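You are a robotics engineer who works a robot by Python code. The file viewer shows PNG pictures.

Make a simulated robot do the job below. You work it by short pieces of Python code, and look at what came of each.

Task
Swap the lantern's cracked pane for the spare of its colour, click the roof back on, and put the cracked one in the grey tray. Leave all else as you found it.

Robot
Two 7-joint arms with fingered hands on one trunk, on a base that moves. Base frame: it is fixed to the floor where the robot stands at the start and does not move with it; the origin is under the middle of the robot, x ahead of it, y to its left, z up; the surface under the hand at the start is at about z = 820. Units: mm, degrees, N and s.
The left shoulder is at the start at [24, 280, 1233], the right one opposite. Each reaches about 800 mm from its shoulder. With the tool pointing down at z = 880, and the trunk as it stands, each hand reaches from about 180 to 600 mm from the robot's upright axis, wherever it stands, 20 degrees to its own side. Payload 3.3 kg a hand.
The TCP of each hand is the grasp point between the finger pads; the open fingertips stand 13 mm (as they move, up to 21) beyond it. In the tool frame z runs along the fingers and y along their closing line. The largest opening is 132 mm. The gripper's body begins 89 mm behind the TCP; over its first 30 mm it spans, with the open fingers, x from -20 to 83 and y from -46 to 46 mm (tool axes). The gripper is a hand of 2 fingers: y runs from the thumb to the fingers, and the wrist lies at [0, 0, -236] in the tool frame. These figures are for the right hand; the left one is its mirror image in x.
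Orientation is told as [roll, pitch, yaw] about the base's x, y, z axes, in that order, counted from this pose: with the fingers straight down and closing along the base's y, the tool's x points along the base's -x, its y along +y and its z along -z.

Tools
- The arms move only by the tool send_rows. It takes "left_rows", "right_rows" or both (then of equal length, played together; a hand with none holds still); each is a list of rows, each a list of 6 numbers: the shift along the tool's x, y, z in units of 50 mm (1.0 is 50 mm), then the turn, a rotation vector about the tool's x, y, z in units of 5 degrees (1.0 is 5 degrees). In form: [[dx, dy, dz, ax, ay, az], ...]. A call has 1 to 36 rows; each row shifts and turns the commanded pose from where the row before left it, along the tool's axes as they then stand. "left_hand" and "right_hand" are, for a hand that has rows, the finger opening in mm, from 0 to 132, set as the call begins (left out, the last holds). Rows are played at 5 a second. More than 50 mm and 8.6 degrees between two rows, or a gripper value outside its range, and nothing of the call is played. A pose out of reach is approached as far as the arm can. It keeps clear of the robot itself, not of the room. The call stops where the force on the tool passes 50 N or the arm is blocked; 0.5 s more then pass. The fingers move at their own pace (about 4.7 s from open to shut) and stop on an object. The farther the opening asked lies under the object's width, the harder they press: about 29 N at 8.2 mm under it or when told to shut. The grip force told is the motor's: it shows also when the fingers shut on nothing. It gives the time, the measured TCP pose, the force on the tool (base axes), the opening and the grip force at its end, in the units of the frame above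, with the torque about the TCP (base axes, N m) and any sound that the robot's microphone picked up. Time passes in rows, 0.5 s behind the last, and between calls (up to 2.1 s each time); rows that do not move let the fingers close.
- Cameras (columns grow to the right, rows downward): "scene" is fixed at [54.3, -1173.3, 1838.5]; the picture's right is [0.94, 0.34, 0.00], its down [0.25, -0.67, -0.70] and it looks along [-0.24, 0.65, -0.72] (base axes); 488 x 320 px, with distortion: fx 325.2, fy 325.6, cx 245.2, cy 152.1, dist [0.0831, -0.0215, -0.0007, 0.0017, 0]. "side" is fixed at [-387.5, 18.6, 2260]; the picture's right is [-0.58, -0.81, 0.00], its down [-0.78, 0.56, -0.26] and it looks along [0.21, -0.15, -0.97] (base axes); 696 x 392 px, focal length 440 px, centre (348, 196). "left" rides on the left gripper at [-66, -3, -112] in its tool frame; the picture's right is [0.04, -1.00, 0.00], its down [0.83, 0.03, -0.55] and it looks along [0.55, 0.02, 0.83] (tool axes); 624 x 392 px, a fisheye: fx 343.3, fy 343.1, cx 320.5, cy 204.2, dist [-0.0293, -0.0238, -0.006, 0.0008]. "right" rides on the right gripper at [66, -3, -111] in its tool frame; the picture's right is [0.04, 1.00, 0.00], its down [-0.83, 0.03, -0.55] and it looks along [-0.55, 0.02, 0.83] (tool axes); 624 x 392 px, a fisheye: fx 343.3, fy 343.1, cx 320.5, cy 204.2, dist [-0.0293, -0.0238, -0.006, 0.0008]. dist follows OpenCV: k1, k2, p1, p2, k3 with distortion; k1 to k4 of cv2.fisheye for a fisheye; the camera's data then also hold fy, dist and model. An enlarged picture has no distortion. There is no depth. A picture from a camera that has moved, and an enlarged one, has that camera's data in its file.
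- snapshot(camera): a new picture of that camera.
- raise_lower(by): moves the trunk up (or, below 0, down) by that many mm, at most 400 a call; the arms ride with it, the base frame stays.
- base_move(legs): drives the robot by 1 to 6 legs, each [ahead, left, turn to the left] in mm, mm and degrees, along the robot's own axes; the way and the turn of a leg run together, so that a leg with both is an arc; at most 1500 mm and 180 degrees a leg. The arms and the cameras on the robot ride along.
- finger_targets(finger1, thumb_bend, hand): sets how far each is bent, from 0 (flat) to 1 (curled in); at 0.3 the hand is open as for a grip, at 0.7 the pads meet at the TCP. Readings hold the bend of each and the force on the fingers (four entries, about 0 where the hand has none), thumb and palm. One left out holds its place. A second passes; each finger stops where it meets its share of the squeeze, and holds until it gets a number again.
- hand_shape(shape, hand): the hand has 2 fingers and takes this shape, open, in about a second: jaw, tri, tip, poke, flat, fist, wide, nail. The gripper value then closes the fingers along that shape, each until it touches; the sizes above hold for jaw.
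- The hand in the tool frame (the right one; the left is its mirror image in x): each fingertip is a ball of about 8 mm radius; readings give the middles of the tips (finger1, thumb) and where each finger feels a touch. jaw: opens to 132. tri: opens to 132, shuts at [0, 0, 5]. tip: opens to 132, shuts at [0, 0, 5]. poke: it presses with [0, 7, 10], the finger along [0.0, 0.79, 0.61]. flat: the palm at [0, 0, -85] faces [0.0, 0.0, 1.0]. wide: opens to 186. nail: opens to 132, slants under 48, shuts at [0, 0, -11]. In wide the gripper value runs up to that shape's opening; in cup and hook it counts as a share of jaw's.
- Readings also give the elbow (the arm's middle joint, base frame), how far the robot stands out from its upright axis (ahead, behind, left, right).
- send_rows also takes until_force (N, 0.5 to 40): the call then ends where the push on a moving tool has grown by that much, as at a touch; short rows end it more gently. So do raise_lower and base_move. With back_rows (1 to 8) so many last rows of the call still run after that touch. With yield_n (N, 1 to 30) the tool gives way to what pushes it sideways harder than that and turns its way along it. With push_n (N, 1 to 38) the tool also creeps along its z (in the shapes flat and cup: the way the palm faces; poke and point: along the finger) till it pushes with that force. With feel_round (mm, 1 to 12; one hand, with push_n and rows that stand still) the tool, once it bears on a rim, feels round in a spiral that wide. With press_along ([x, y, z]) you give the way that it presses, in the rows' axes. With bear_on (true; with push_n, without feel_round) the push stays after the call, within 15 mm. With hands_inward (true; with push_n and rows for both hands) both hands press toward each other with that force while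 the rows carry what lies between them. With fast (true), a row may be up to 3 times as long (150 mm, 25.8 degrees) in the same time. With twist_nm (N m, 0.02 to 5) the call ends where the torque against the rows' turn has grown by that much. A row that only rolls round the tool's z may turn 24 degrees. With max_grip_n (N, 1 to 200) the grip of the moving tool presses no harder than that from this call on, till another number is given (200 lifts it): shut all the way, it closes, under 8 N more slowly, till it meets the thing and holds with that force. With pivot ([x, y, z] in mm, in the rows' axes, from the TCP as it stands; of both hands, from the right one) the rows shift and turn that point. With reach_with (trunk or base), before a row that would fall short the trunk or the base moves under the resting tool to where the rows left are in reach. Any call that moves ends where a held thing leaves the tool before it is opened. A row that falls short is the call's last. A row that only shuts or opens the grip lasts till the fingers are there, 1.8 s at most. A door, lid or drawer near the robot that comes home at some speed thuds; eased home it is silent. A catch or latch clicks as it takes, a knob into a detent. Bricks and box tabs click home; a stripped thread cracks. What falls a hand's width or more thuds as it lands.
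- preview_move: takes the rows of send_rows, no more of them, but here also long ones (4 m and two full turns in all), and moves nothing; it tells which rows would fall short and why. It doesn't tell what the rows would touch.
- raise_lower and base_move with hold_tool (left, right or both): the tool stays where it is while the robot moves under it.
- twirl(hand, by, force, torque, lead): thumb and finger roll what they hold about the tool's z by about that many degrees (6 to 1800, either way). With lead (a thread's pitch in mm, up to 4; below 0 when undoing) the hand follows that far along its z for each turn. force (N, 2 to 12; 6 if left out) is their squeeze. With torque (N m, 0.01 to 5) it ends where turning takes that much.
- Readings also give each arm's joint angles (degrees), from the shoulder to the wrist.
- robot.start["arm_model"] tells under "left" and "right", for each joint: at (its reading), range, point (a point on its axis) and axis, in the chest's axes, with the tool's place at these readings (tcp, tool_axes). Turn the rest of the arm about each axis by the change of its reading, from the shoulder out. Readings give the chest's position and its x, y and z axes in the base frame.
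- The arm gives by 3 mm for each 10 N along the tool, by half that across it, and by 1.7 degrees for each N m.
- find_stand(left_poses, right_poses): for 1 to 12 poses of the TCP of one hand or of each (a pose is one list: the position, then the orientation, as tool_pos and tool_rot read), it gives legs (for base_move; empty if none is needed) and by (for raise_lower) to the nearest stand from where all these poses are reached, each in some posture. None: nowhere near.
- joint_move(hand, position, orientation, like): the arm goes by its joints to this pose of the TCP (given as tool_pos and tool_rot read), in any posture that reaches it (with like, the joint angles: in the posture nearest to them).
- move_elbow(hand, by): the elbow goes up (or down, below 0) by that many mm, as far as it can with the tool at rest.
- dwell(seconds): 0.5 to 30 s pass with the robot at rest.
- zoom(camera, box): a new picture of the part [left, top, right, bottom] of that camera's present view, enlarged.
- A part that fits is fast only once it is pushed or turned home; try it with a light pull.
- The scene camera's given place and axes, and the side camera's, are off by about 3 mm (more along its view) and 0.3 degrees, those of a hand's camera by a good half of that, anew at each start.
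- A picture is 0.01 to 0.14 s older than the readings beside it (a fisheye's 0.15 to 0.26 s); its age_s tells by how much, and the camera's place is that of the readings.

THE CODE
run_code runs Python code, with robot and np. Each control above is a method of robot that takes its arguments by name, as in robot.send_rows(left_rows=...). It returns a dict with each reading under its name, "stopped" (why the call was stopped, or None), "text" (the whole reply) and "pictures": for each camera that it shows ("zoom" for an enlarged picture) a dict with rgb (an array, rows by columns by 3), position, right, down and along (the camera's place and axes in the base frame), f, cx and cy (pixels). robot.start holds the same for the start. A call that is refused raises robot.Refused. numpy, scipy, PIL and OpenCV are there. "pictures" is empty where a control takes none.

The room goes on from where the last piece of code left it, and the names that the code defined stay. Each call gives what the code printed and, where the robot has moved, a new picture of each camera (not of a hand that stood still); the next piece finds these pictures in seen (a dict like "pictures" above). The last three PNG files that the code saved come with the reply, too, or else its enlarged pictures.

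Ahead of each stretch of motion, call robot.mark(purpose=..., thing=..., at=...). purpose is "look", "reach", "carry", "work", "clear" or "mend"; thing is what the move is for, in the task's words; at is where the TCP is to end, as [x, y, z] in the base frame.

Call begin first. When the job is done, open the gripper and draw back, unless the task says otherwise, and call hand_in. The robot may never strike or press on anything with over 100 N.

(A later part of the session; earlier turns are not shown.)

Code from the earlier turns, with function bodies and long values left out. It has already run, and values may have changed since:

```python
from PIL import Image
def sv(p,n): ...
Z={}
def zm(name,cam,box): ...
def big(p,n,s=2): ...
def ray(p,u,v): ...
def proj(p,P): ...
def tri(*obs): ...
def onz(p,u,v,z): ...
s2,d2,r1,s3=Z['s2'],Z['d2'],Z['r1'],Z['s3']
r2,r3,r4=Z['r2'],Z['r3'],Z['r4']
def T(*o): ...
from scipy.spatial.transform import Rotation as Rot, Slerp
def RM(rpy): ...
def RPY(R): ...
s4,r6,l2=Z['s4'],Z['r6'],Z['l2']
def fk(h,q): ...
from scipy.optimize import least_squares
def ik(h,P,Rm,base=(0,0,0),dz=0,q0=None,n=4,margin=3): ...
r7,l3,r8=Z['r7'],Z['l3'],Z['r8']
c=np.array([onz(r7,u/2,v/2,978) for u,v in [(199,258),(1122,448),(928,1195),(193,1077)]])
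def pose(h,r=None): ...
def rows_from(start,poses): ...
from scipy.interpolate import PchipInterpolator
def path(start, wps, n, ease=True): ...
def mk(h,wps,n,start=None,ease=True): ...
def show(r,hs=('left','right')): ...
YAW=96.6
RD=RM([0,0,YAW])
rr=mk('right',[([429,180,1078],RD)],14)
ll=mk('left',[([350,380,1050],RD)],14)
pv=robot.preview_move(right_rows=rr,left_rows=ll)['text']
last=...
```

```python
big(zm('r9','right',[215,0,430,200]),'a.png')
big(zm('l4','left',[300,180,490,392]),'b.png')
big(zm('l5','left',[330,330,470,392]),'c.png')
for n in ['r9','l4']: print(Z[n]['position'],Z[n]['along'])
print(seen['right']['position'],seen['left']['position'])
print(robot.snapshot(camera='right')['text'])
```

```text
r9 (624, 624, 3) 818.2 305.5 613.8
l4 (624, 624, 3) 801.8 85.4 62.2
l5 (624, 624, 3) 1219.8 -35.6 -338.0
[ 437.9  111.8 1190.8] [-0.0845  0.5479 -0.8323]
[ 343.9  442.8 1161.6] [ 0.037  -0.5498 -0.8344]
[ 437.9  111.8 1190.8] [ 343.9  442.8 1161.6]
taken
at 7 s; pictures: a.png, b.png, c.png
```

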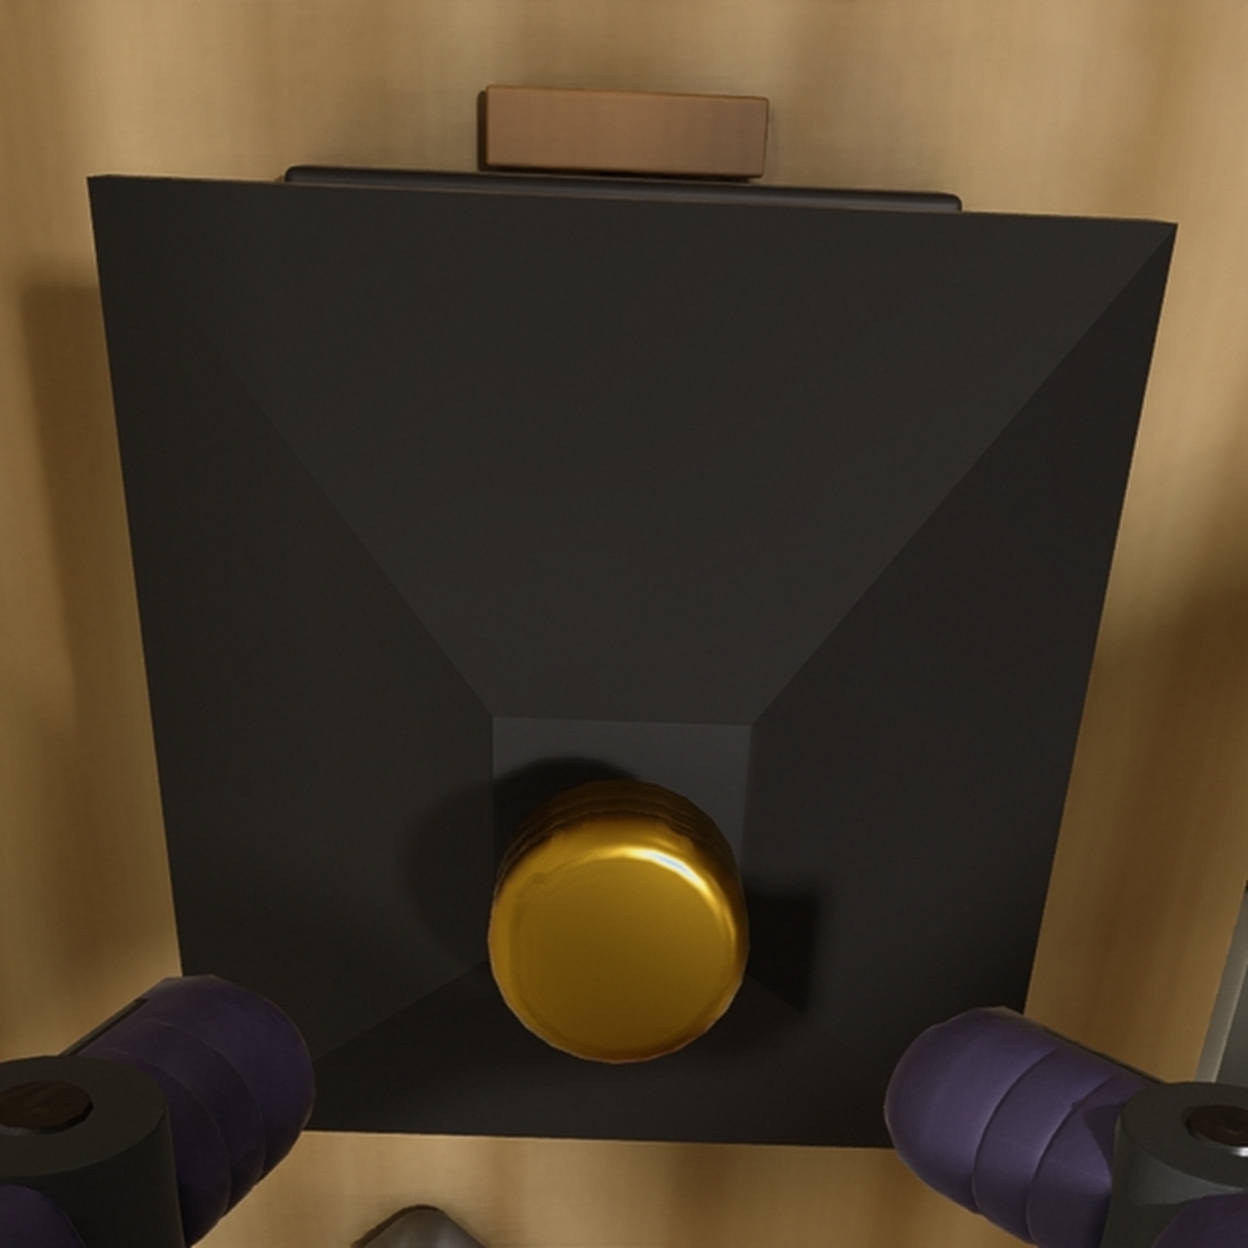

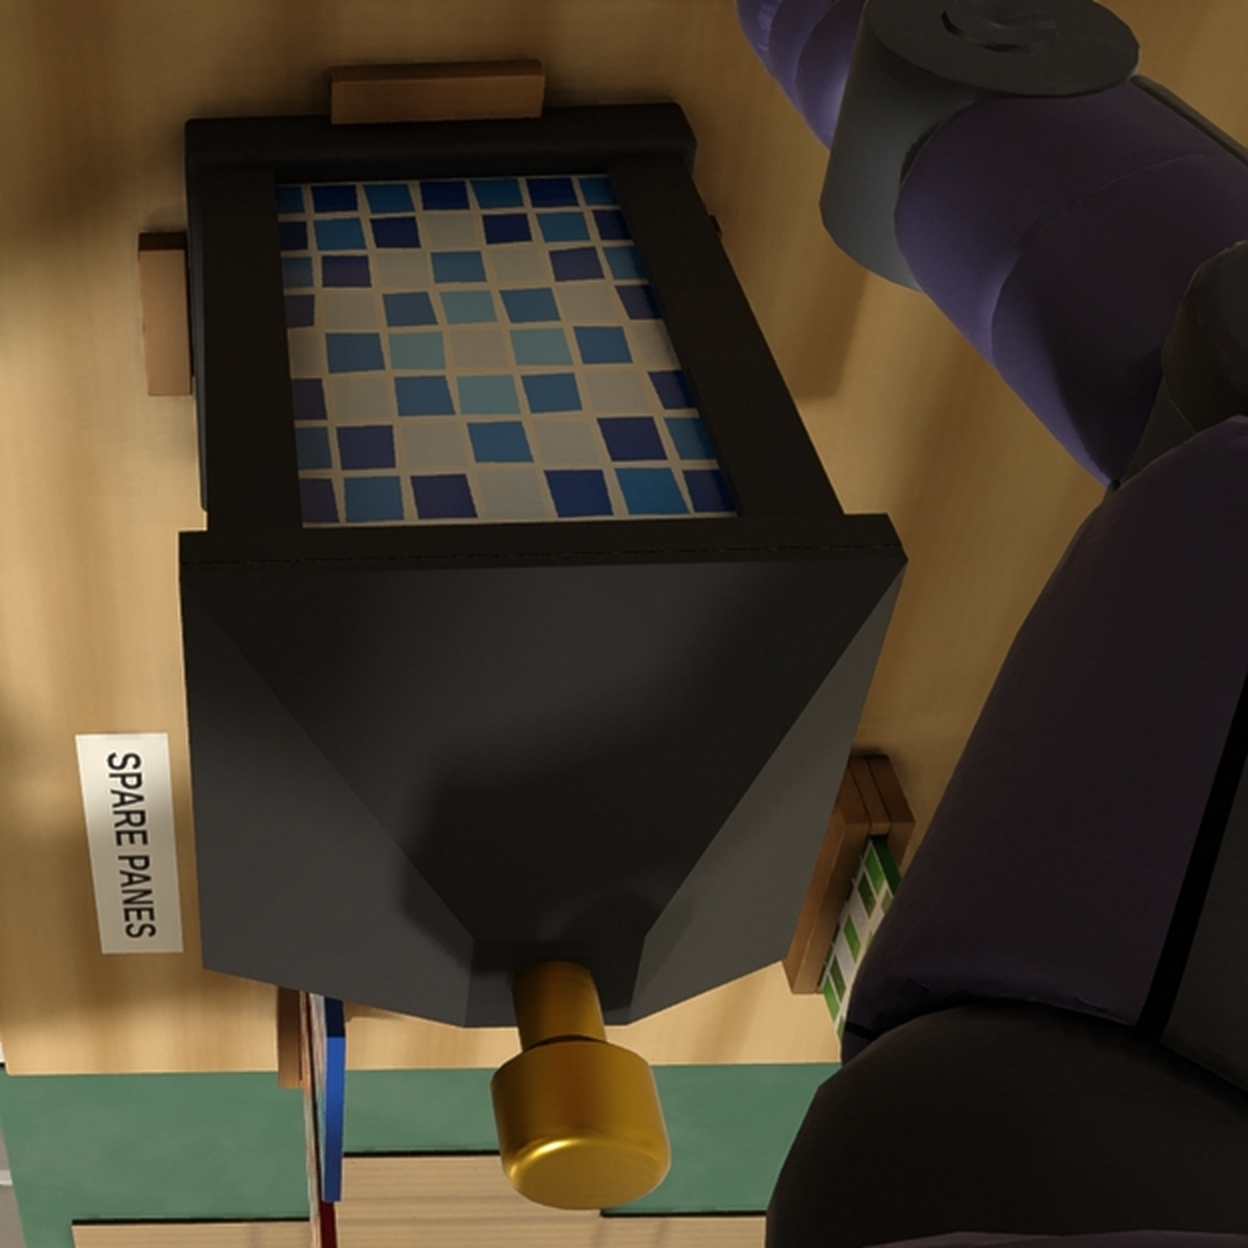

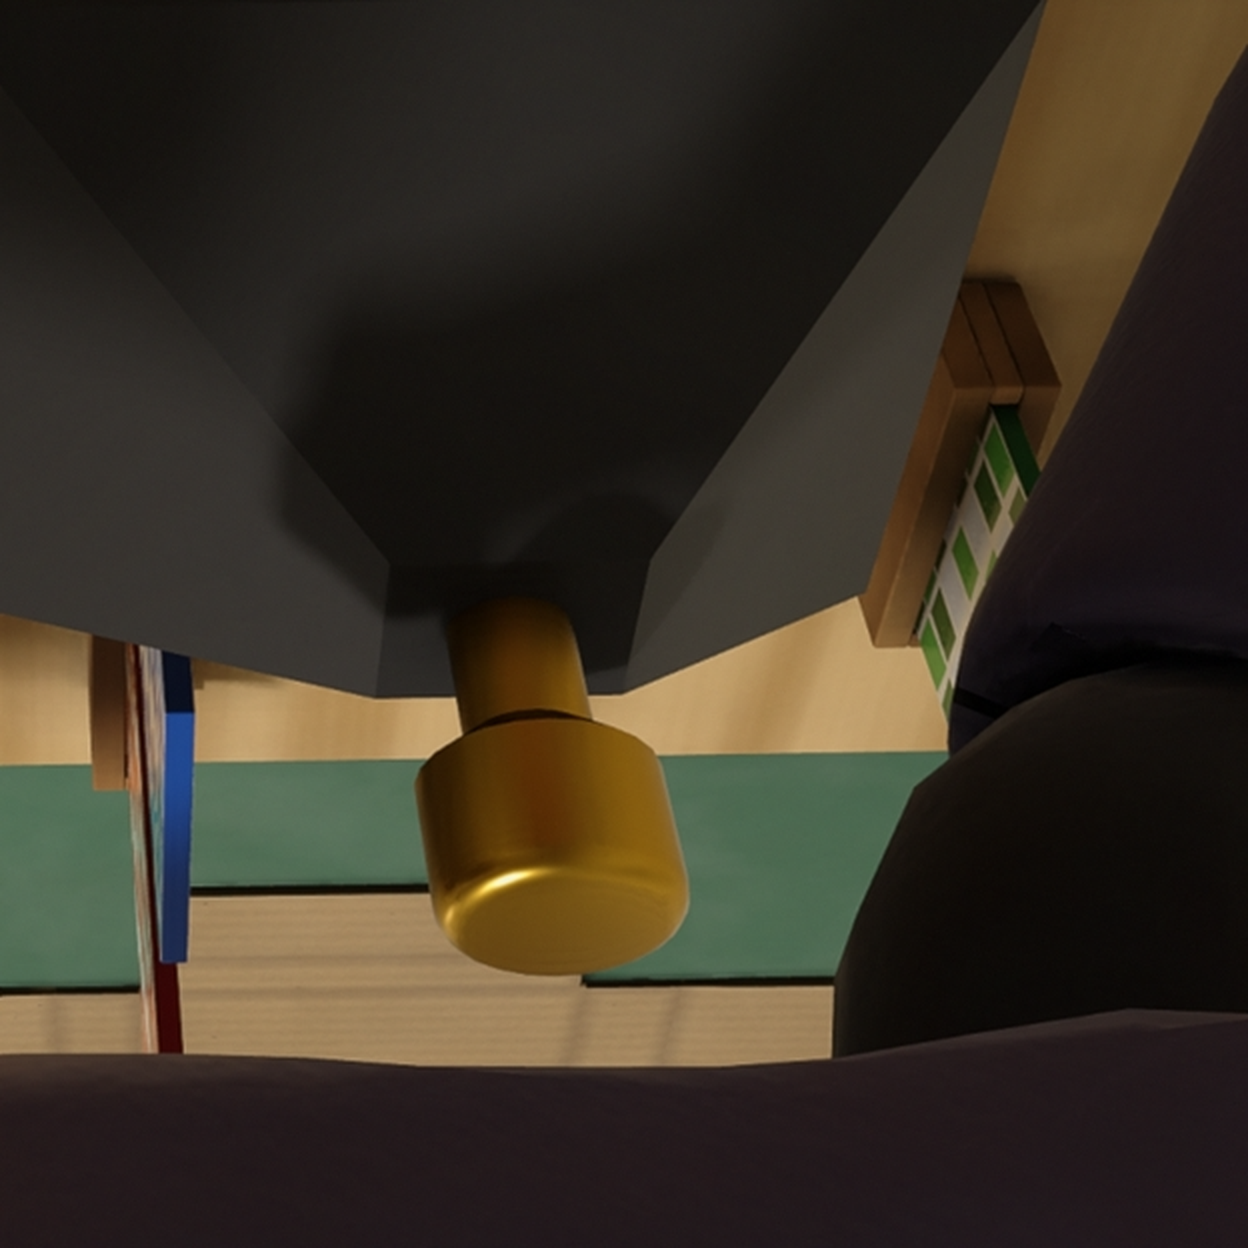

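```python
OBS={ # point: [(view,u,v)] in doubled pixels
'rNR':[('r3',357,826),('s2',395,288),('l2',686,657),('r7',199,258),('r9',1177,224),('l4',204,968)],
'rNL':[('r1',974,562),('s2',357,109),('l2',338,719),('r7',1122,448),('l4',180,578)],
'rFR':[('r1',216,1088),('s2',733,331),('d2',691,70),('r7',193,1077),('r9',88,177)],
'rFL':[('s2',672,147),('d2',386,299),('l2',338,129),('r7',928,1195),('l3',860,759),('l4',907,559)],
'knob':[('s2',607,78),('d2',562,225),('l2',754,262),('r7',561,1002),('r9',618,950),('l5',563,925)],
'fNL':[('l2',557,472),('d2',590,322),('r7',708,816),('l5',390,564)],
'fNR':[('l2',675,453),('d2',664,267),('s2',545,155),('r7',491,776),('r9',753,724),('l5',376,698)],
'fFR':[('r9',493,716),('l5',626,693)],
'labA':[('r4',401,362),('s3',100,466),('l2',908,687),('l4',102,953)],
'labB':[('r4',925,322),('s3',69,241),('l2',679,727),('l4',76,735)],
'labC':[('r4',938,440),('s3',143,251),('l2',696,669),('l4',167,733)],
'labD':[('r4',434,476),('s3',179,478),('l2',939,626),('l4',183,952)],
'spNR':[('r2',235,965),('s3',939,344)],'spFR':[('r2',242,991),('s3',951,343)],
'spNL':[('r2',914,934),('s3',877,178)],'spFL':[('r2',918,958),('s3',889,179)],
'hoNL':[('r2',994,357),('s3',727,332),('l5',955,389)],'hoNR':[('r2',323,393),('s3',785,517),('l5',875,647)],
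'chA':[('r3',381,327),('r7',593,196),('l4',149,395)],
'blueNR':[('r4',724,857),('s3',381,136),('l5',161,961)],
}
del OBS['chA']
CAM={'r':'right','l':'left','s':'scene','d':'side'}
PRE={'r1','r2','r3','r4','r5','r6','l1','l2'}
def pkey(n): return (n[0],)+tuple(np.round(Z[n]['position'],1))
def corr(n,mount,noise,shift):
    p=dict(Z[n]);A=np.array([p['right'],p['down'],p['along']],float).T
    U,_,Vt=np.linalg.svd(A);A=U@Vt
    m=mount[n[0]];pos=np.array(p['position'],float)+A@m[:3];A=A@Rot.from_rotvec(np.radians(m[3:])).as_matrix()
    if noise is not None:
        Rn=Rot.from_rotvec(np.radians(noise[3:])).as_matrix();c=pos+A[:,2]*129
        pos=c+Rn@(pos-c)+noise[:3];A=Rn@A
    if n in PRE or n[0] in 'sd':
        Rs=Rot.from_euler('z',shift[2],degrees=True).as_matrix();c=np.array([111,113,0.]);pos=c+Rs@(pos-c)+[shift[0],shift[1],0];A=Rs@A
    p['position']=pos;p['right'],p['down'],p['along']=A.T
    return p
def bundle(OBS):
    views=sorted({o[0] for v in OBS.values() for o in v});keys=sorted({pkey(n) for n in views if n[0] in 'rl'});names=list(OBS)
    X0=np.array([T(*[(Z[n],u,v) for n,u,v in OBS[k]])[0] for k in names])
    def unp(x):
        mount={c:x[6*i:6*i+6] for i,c in enumerate('rlsd')};shift=x[24:27]
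        noise={k:x[27+6*i:33+6*i] for i,k in enumerate(keys)};X=x[27+6*len(keys):].reshape(-1,3)
        return mount,shift,noise,X
    def f(x):
        mount,shift,noise,X=unp(x);C={n:corr(n,mount,noise.get(pkey(n)),shift) for n in views};r=[]
        for k,P in zip(names,X):
            for n,u,v in OBS[k]: r+=list((proj(C[n],P)*2-[u,v])/2.0)
        for c in 'rl': r+=list(mount[c]/[1.2,1.2,2,.15,.15,.15])
        for c in 'sd': r+=list(mount[c]/[2.5,2.5,4,.25,.25,.25])
        r+=list(shift/[4,4,.4])
        for k in keys: r+=list(noise[k]/[.5,.5,.5,.15,.15,.15])
        return np.array(r)
    s=least_squares(f,np.r_[np.zeros(27+6*len(keys)),X0.ravel()],loss='soft_l1',f_scale=2)
    mount,shift,noise,X=unp(s.x)
    print('cost',s.cost,len(s.fun)-len(s.x));print({k:v.round(2) for k,v in mount.items()},shift.round(2))
    for k in keys: print(k[0],noise[k].round(2))
    return mount,shift,noise,dict(zip(names,X))
mount,shift,noise,XP=bundle(OBS)
for k,v in XP.items(): print(k,v.round(1))
print(np.mean([XP[k] for k in ['rNR','rNL','rFR','rFL']],0))
```

```text
cost 38.447057180414774 89
{'r': array([-2.68,  0.06, -2.35, -0.05, -0.02, -0.03]), 'l': array([ 2.04, -0.78,  1.64, -0.  ,  0.  , -0.08]), 's': array([-0.78, -0.15, -0.66, -0.02, -0.15,  0.17]), 'd': array([ 0.16, -0.57, -1.39,  0.09,  0.18, -0.03])} [2.75 1.91 0.05]
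l [ 0.13 -0.04  0.18 -0.09  0.06 -0.  ]
l [ 0.03 -0.26 -0.22 -0.04 -0.06 -0.  ]
l [ 0.05  0.12 -0.11  0.06  0.02  0.05]
r [ 0.03  0.32 -0.24  0.08  0.01  0.05]
r [-0.4  -0.63  0.46 -0.03 -0.01 -0.01]
r [ 0.15  0.48 -0.07  0.05 -0.02  0.  ]
rNR [376.7 110.  976.7]
rNL [362.6 230.5 976.8]
rFR [497.6 124.1 976.3]
rFL [482.7 244.5 976.7]
knob [ 430.   177.4 1043.4]
fNL [ 414.2  189.7 1013.7]
fNR [ 417.4  162.  1013.6]
fFR [ 445.7  165.4 1013.6]
labA [ 362.4 -143.2  833.7]
labB [347.  -13.8 833.7]
labC [376.7 -10.1 833.9]
labD [ 391.9 -139.5  833.8]
spNR [613.1 -97.8 952.3]
spFR [616.6 -97.  953.5]
spNL [602.4 -10.1 952.7]
spFL [606.5  -9.6 953.3]
hoNL [592.   -4.7 858.1]
hoNR [ 604.1 -105.   857.9]
blueNR [424.4 -48.7 953. ]
[429.89902088 177.28191323 976.63203533]
at 7 s; pictures: none, as the robot has not moved
```

```python
def C(n): return corr(n,mount,None,shift)
def TC(*o): return T(*[(C(n),u,v) for n,u,v in o])
robot.mark(purpose='reach',thing="lantern's roof",at=[429.4,177.3,1038.5])
last=robot.send_rows(right_rows=mk('right',[([429.4,177.3,1038.5],RD)],5),right_hand=38);show(last,['right'])
```

```text
t 8.1 stopped None
right tool_pos=[429.4, 178.3, 1039.0] tool_rot=[0.1, 0.4, 96.9] contact_force=[-0.4, 0.1, 0.3] wrist_torque=[-0.03, -0.03, 0.03] gripper_width=37.4 finger_force=0.0 fingertips=[[-0.2, 26.7, 4.8], [0.1, -27.5, 5.7]] joint angles=[137.8, -10.2, -120.8, 99.8, -42.6, 39.0, 32.0]
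   right joints allow a turn about the tool's z of : [150.0, -110.0]
at 8 s; pictures: scene, right, side
```

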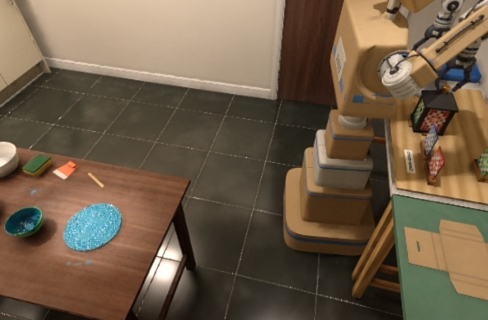

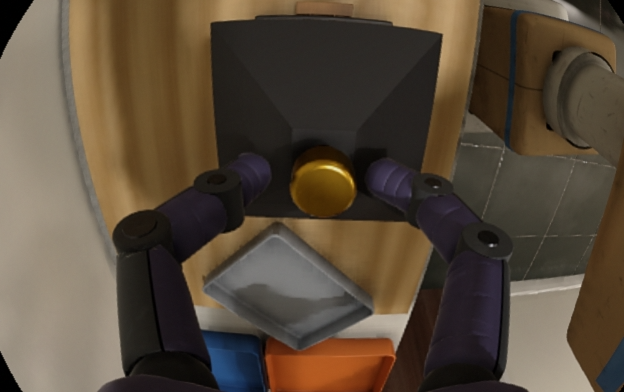

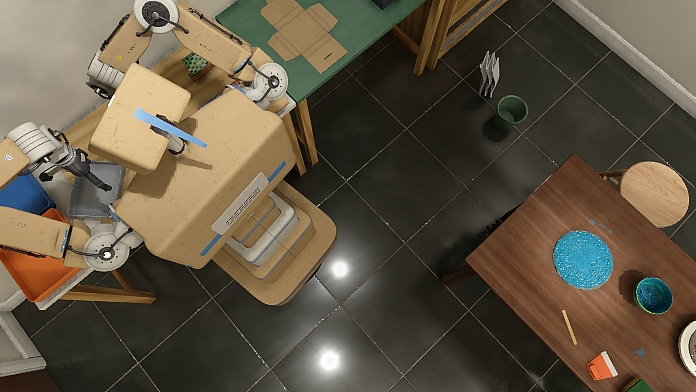

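```python
big(zm('r10','right',[235,110,415,240]),'a.png')
big(zm('l6','left',[330,330,470,392]),'b.png')
p,R=pose('right')
for t in last['right_fingertips']:
    P=p+R@t;print(P.round(1),proj(C('r10'),P)*2,proj(C('l6'),P)*2)
for z in (1043.4,1034,1027): print(proj(C('r10'),[430,177.4,z])*2,proj(C('l6'),[430,177.4,z])*2)
```

```text
r10 (624, 624, 3) 1126.4 295.2 415.0
l6 (624, 624, 3) 1219.8 -35.6 -338.0
[ 402.9  175.3 1034.2] [1059.97092515  706.84588635] [287.53226281 833.23139993]
[ 456.7  181.5 1033.3] [170.46944773 662.94420798] [810.01961318 815.3912376 ]
[617.11877891 753.48955786] [568.31684153 930.94043688]
[615.41554321 672.84381444] [549.01604587 831.52763992]
[614.26955565 618.58296342] [535.40021503 761.39644687]
at 8 s; pictures: a.png, b.png
```

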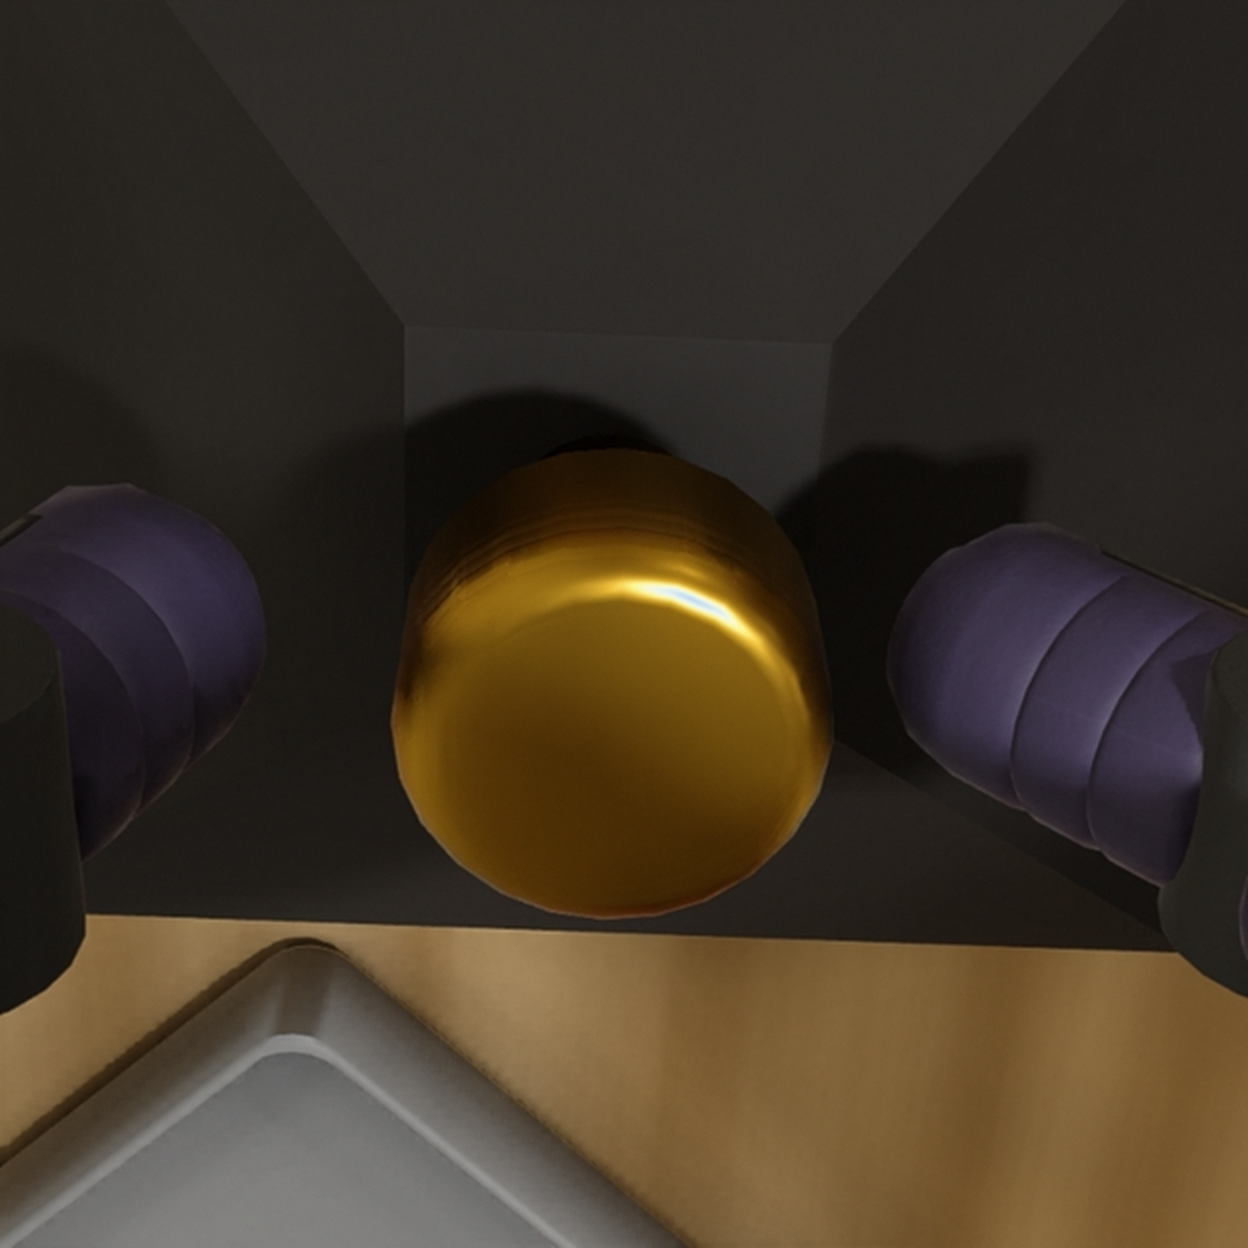

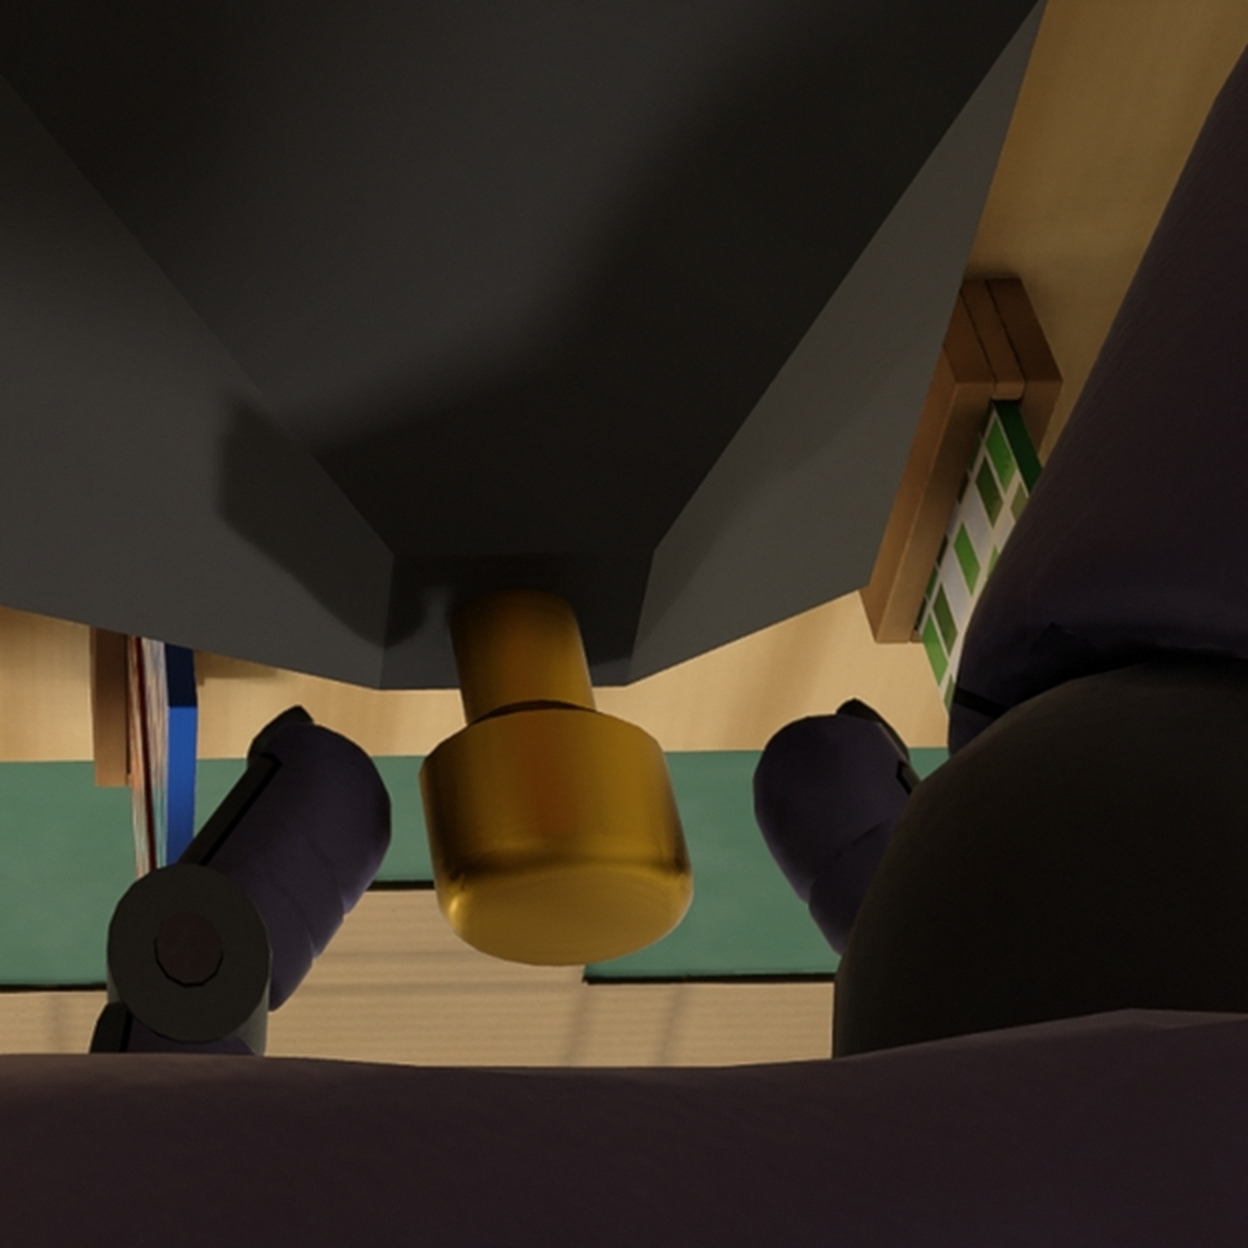

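```python
Z6=[0,0,0,0,0,0]
robot.mark(purpose='reach',thing="lantern's roof",at=[427.2,178,1039])
last=robot.send_rows(right_rows=[[0,2.2/50,0,0,0,0],Z6,Z6,Z6,Z6,Z6],right_hand=0);show(last,['right'])
print(last['right_finger forces'])
big(zm('r11','right',[195,0,455,235]),'a.png')
big(zm('l7','left',[300,180,490,392]),'b.png')
roof_grip=pose('right')
```

```text
t 9.9 stopped None
right tool_pos=[427.9, 175.4, 1038.0] tool_rot=[0.2, 0.5, 96.8] contact_force=[-0.1, -2.7, -1.0] wrist_torque=[0.01, 0.01, 0.0] gripper_width=20.9 finger_force=29.0 fingertips=[[0.1, 17.6, 4.7], [0.0, -17.0, 4.4]] joint angles=[137.7, -10.1, -120.6, 100.2, -42.7, 38.8, 32.3]
   left_mean force : [-0.33, 0.0, -0.03]
   right_mean force : [0.08, -0.48, 0.08]
   right_touch : [[-1.7, 13.0, 5.0], [-0.4, -12.6, 4.1]]
   right joints allow a turn about the tool's z of : [150.0, -110.0]
[25.5, 0.1, 0.1, 0.1, 25.0, 0.0]
r11 (624, 624, 3) 660.4 299.3 526.8
l7 (624, 624, 3) 801.8 85.4 62.2
at 10 s; pictures: scene, right, side, a.png, b.png
```

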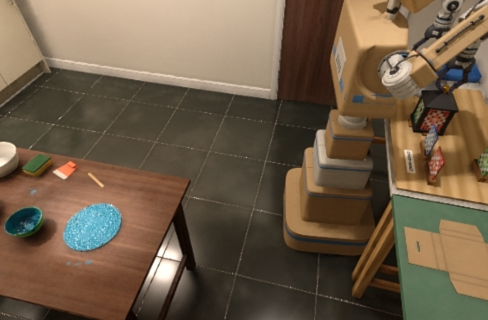

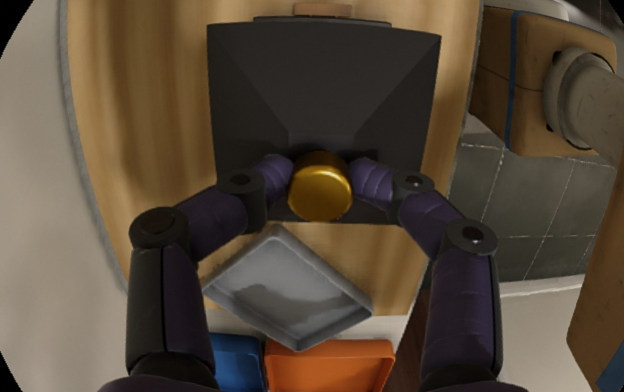

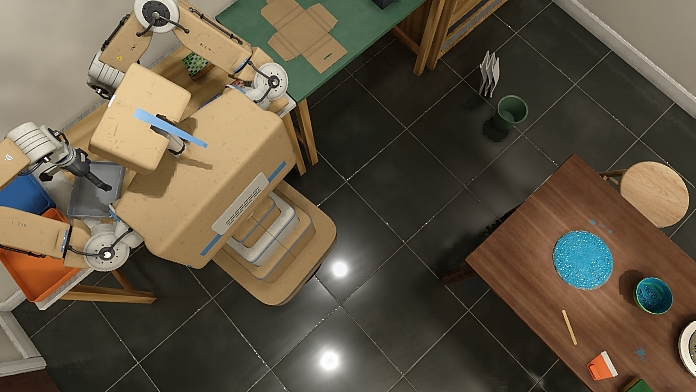

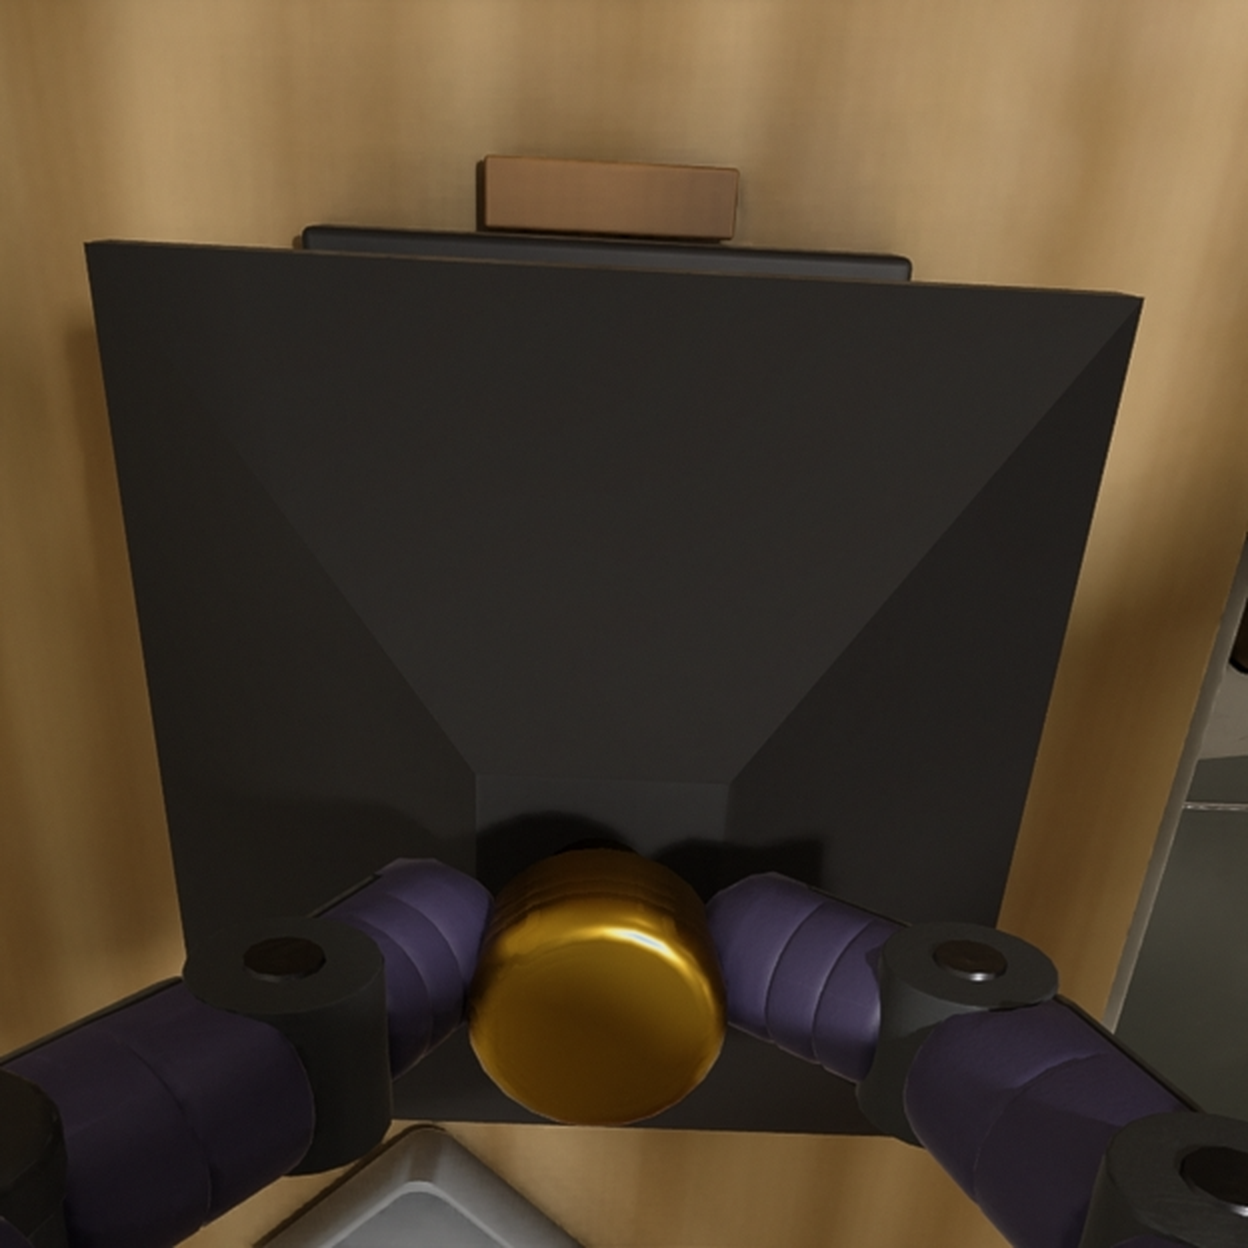

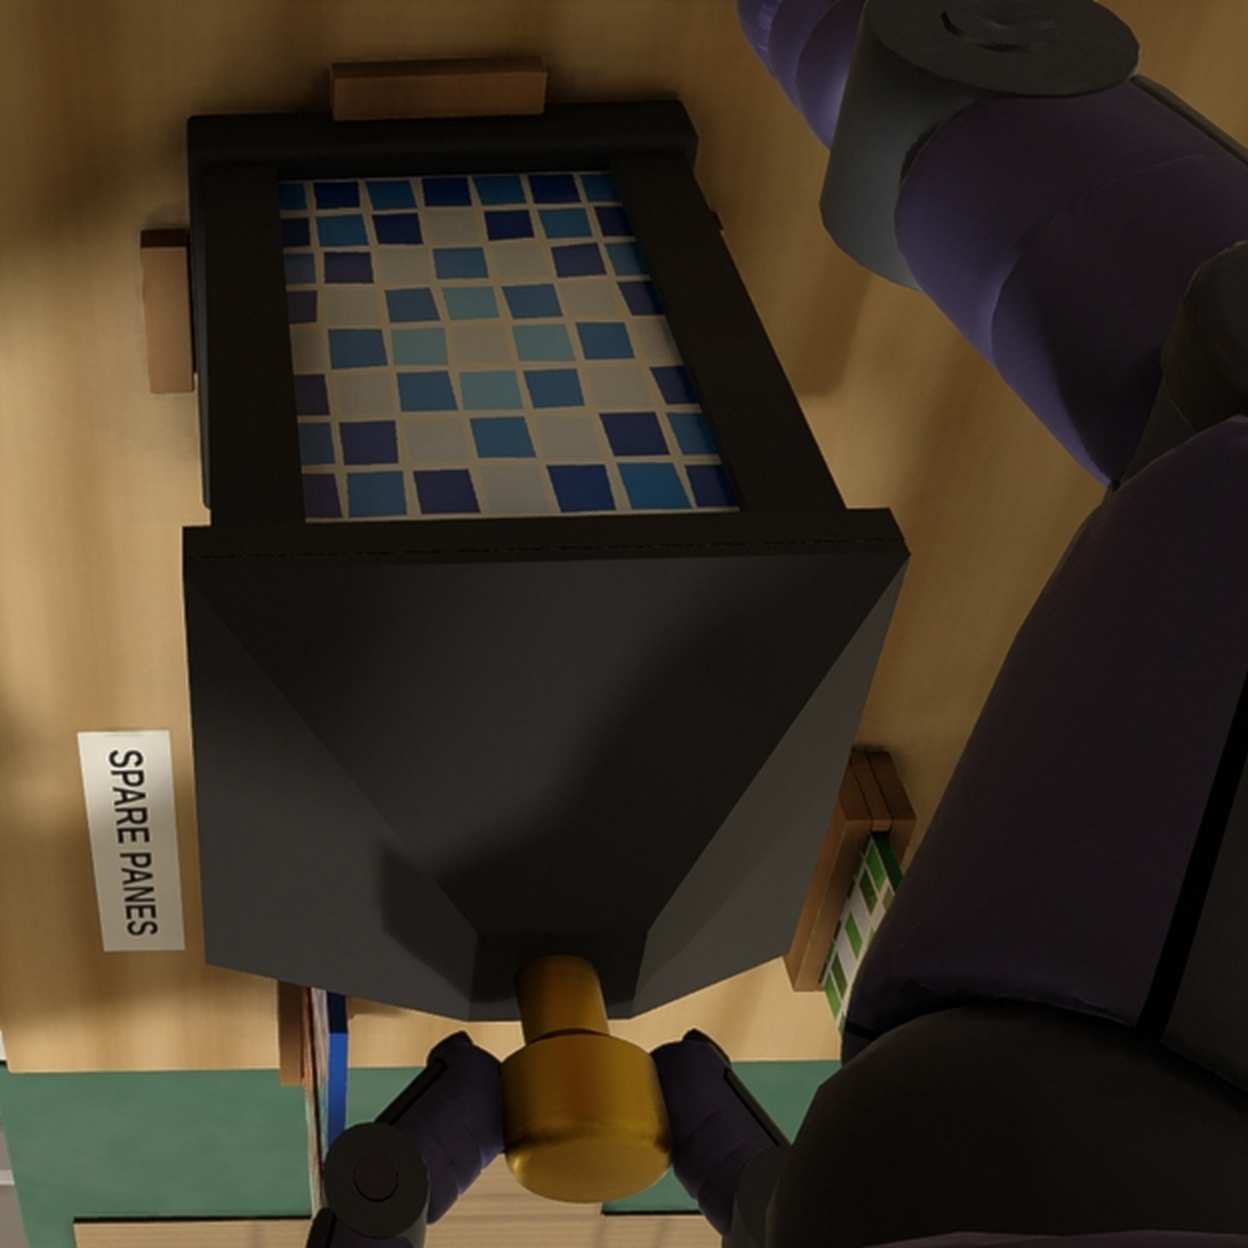

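```python
robot.mark(purpose='work',thing="lantern's roof",at=[427.9,175.6,1058])
p,R=pose('right')
last=robot.send_rows(right_rows=mk('right',[(p+[0,0,20],R)],6,ease=False),until_force=25);show(last,['right'])
big(zm('r12','right',[195,0,455,235]),'a.png')
big(zm('l8','left',[300,180,490,392]),'b.png')
```

```text
t 12.3 stopped None
right tool_pos=[426.9, 177.2, 1059.5] tool_rot=[0.0, 0.5, 96.9] contact_force=[1.6, 0.0, -1.8] wrist_torque=[0.01, 0.0, -0.02] gripper_width=21.0 finger_force=29.6 fingertips=[[0.1, 17.6, 4.7], [0.0, -17.0, 4.4]] joint angles=[140.2, -9.2, -119.3, 99.5, -43.7, 41.9, 31.5]
   right_touch : [[-0.3, 13.6, 5.3], [-0.3, -12.2, 4.3]]
   right joints allow a turn about the tool's z of : [150.0, -140.0]
   heard : pop
r12 (624, 624, 3) 660.4 299.3 526.8
l8 (624, 624, 3) 801.8 85.4 62.2
at 12 s; pictures: scene, right, side, a.png, b.png
```

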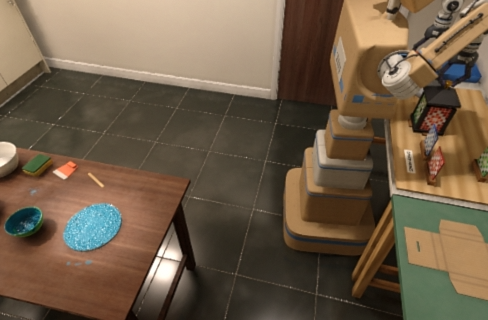

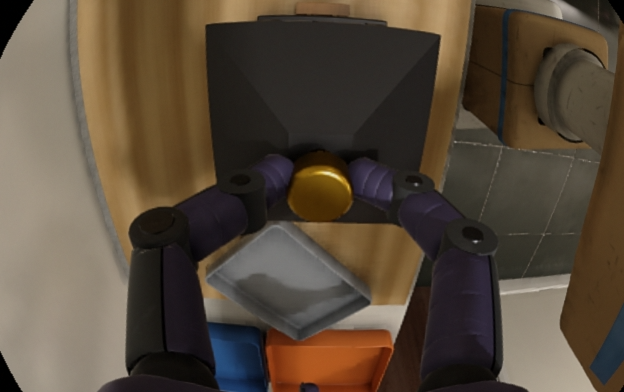

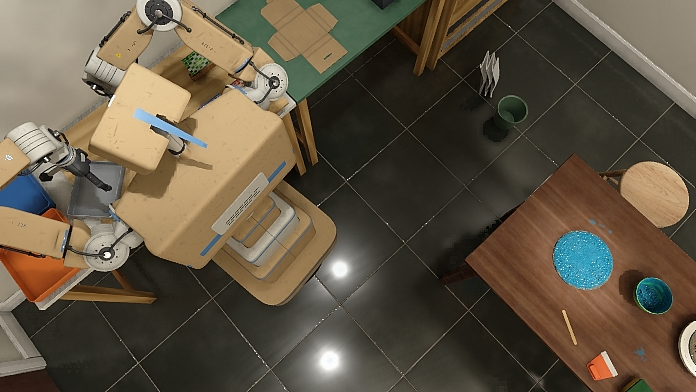

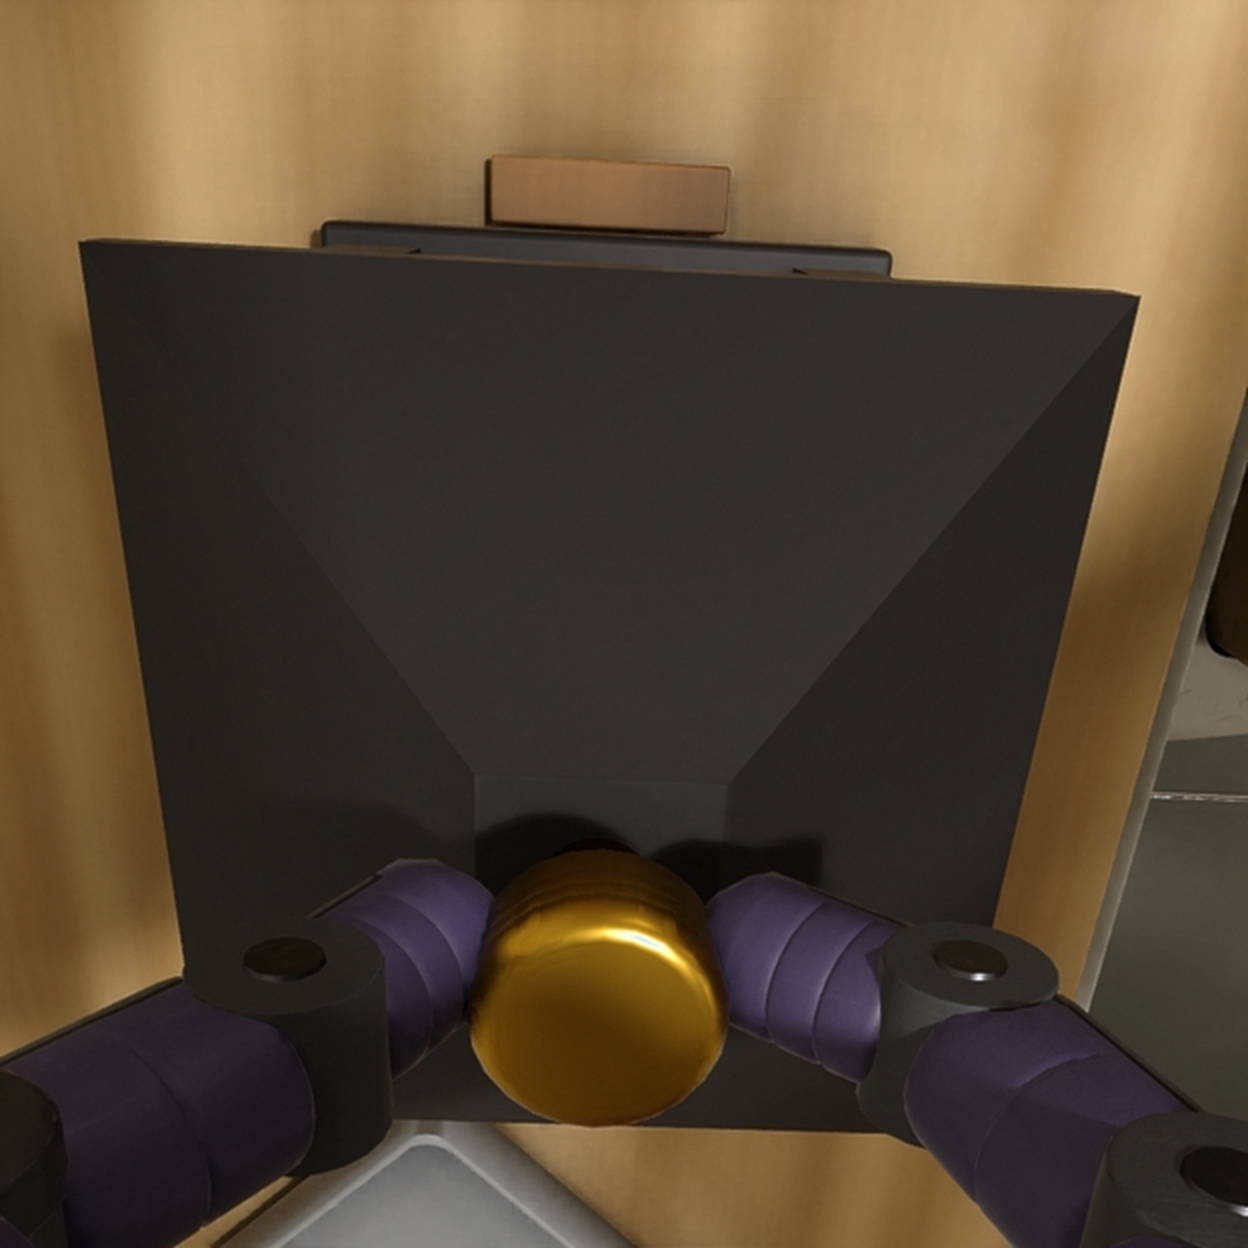

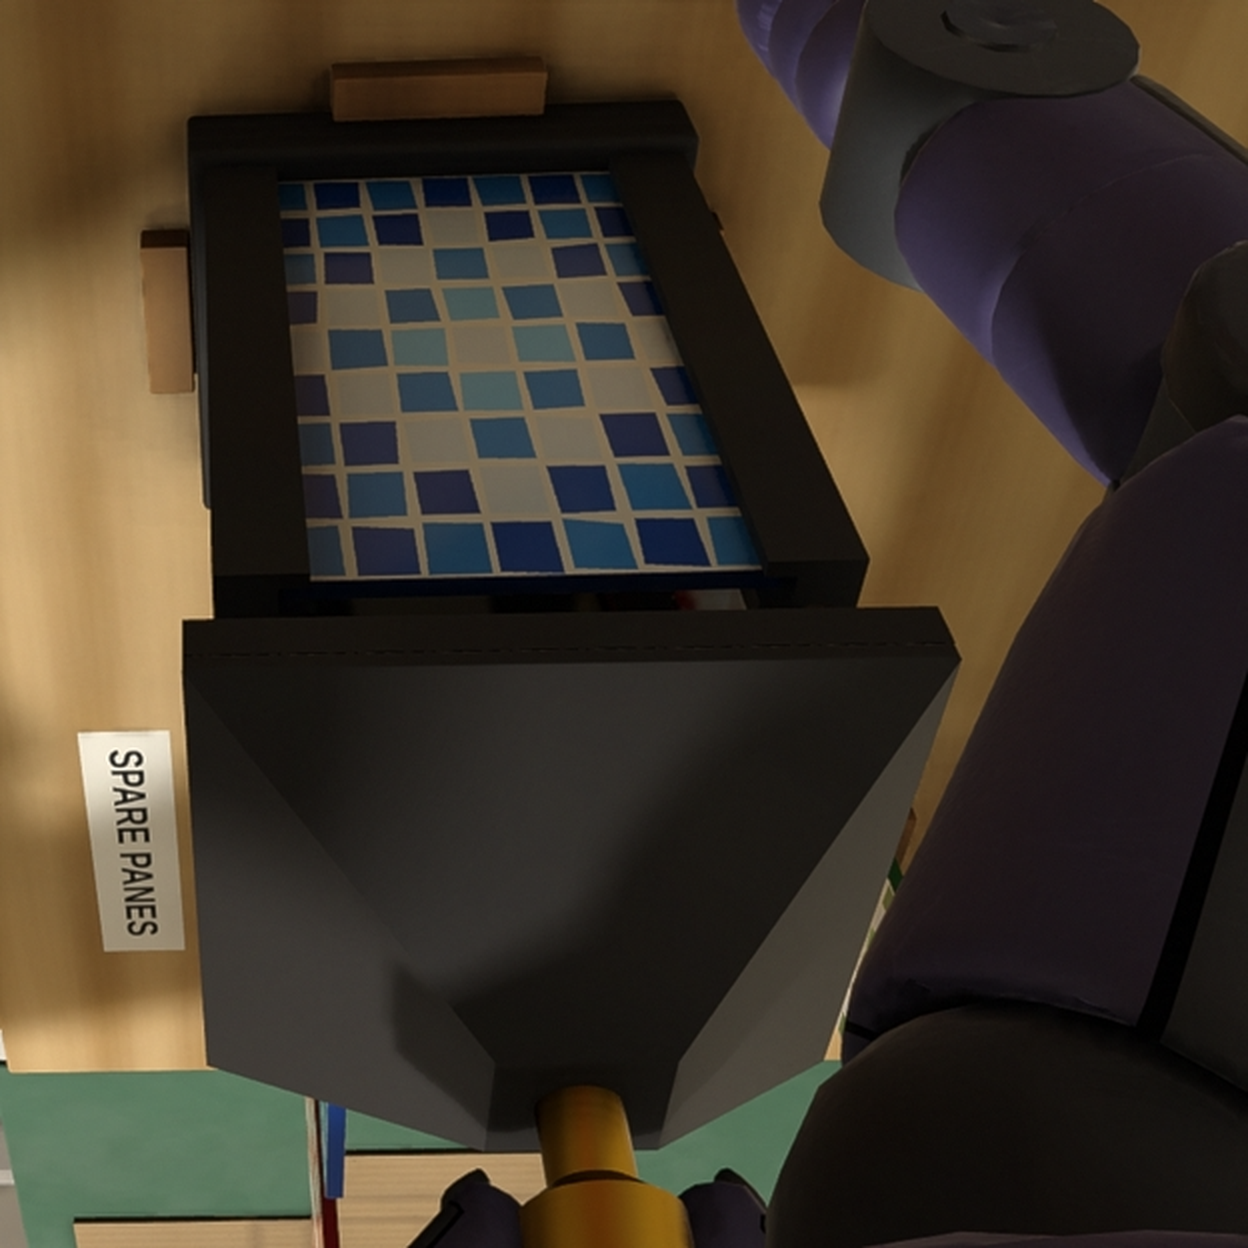

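```python
def bigg(p,n,g=.5,s=2):
    a=((p['rgb']/255.)**g*255).astype(np.uint8);im=Image.fromarray(a); im.resize((im.width*s,im.height*s),Image.LANCZOS).save(n)
bigg(zm('s5','scene',[395,75,475,135]),'a.png')
bigg(zm('l9','left',[320,260,470,330]),'b.png',.45)
p,R=pose('right')
PARK=np.array([600,108.])
rr=mk('right',[(p+[0,0,18],R),([470,160,1085],RD),([585,112,1070],RD),([600,108,1020],RD),([600,108,935],RD)],12)
print(robot.preview_move(right_rows=rr)['text'])
```

```text
s5 (321, 488, 3) 1773.2 -759.2 410.4
l9 (624, 624, 3) 1251.5 1.5 -53.0
every row is in reach
right fingertips at the last pose, as now bent (base frame): [[583.0, 106.0, 929.0], [617.0, 110.0, 930.0]]
at 12 s; pictures: scene, side, a.png, b.png
```

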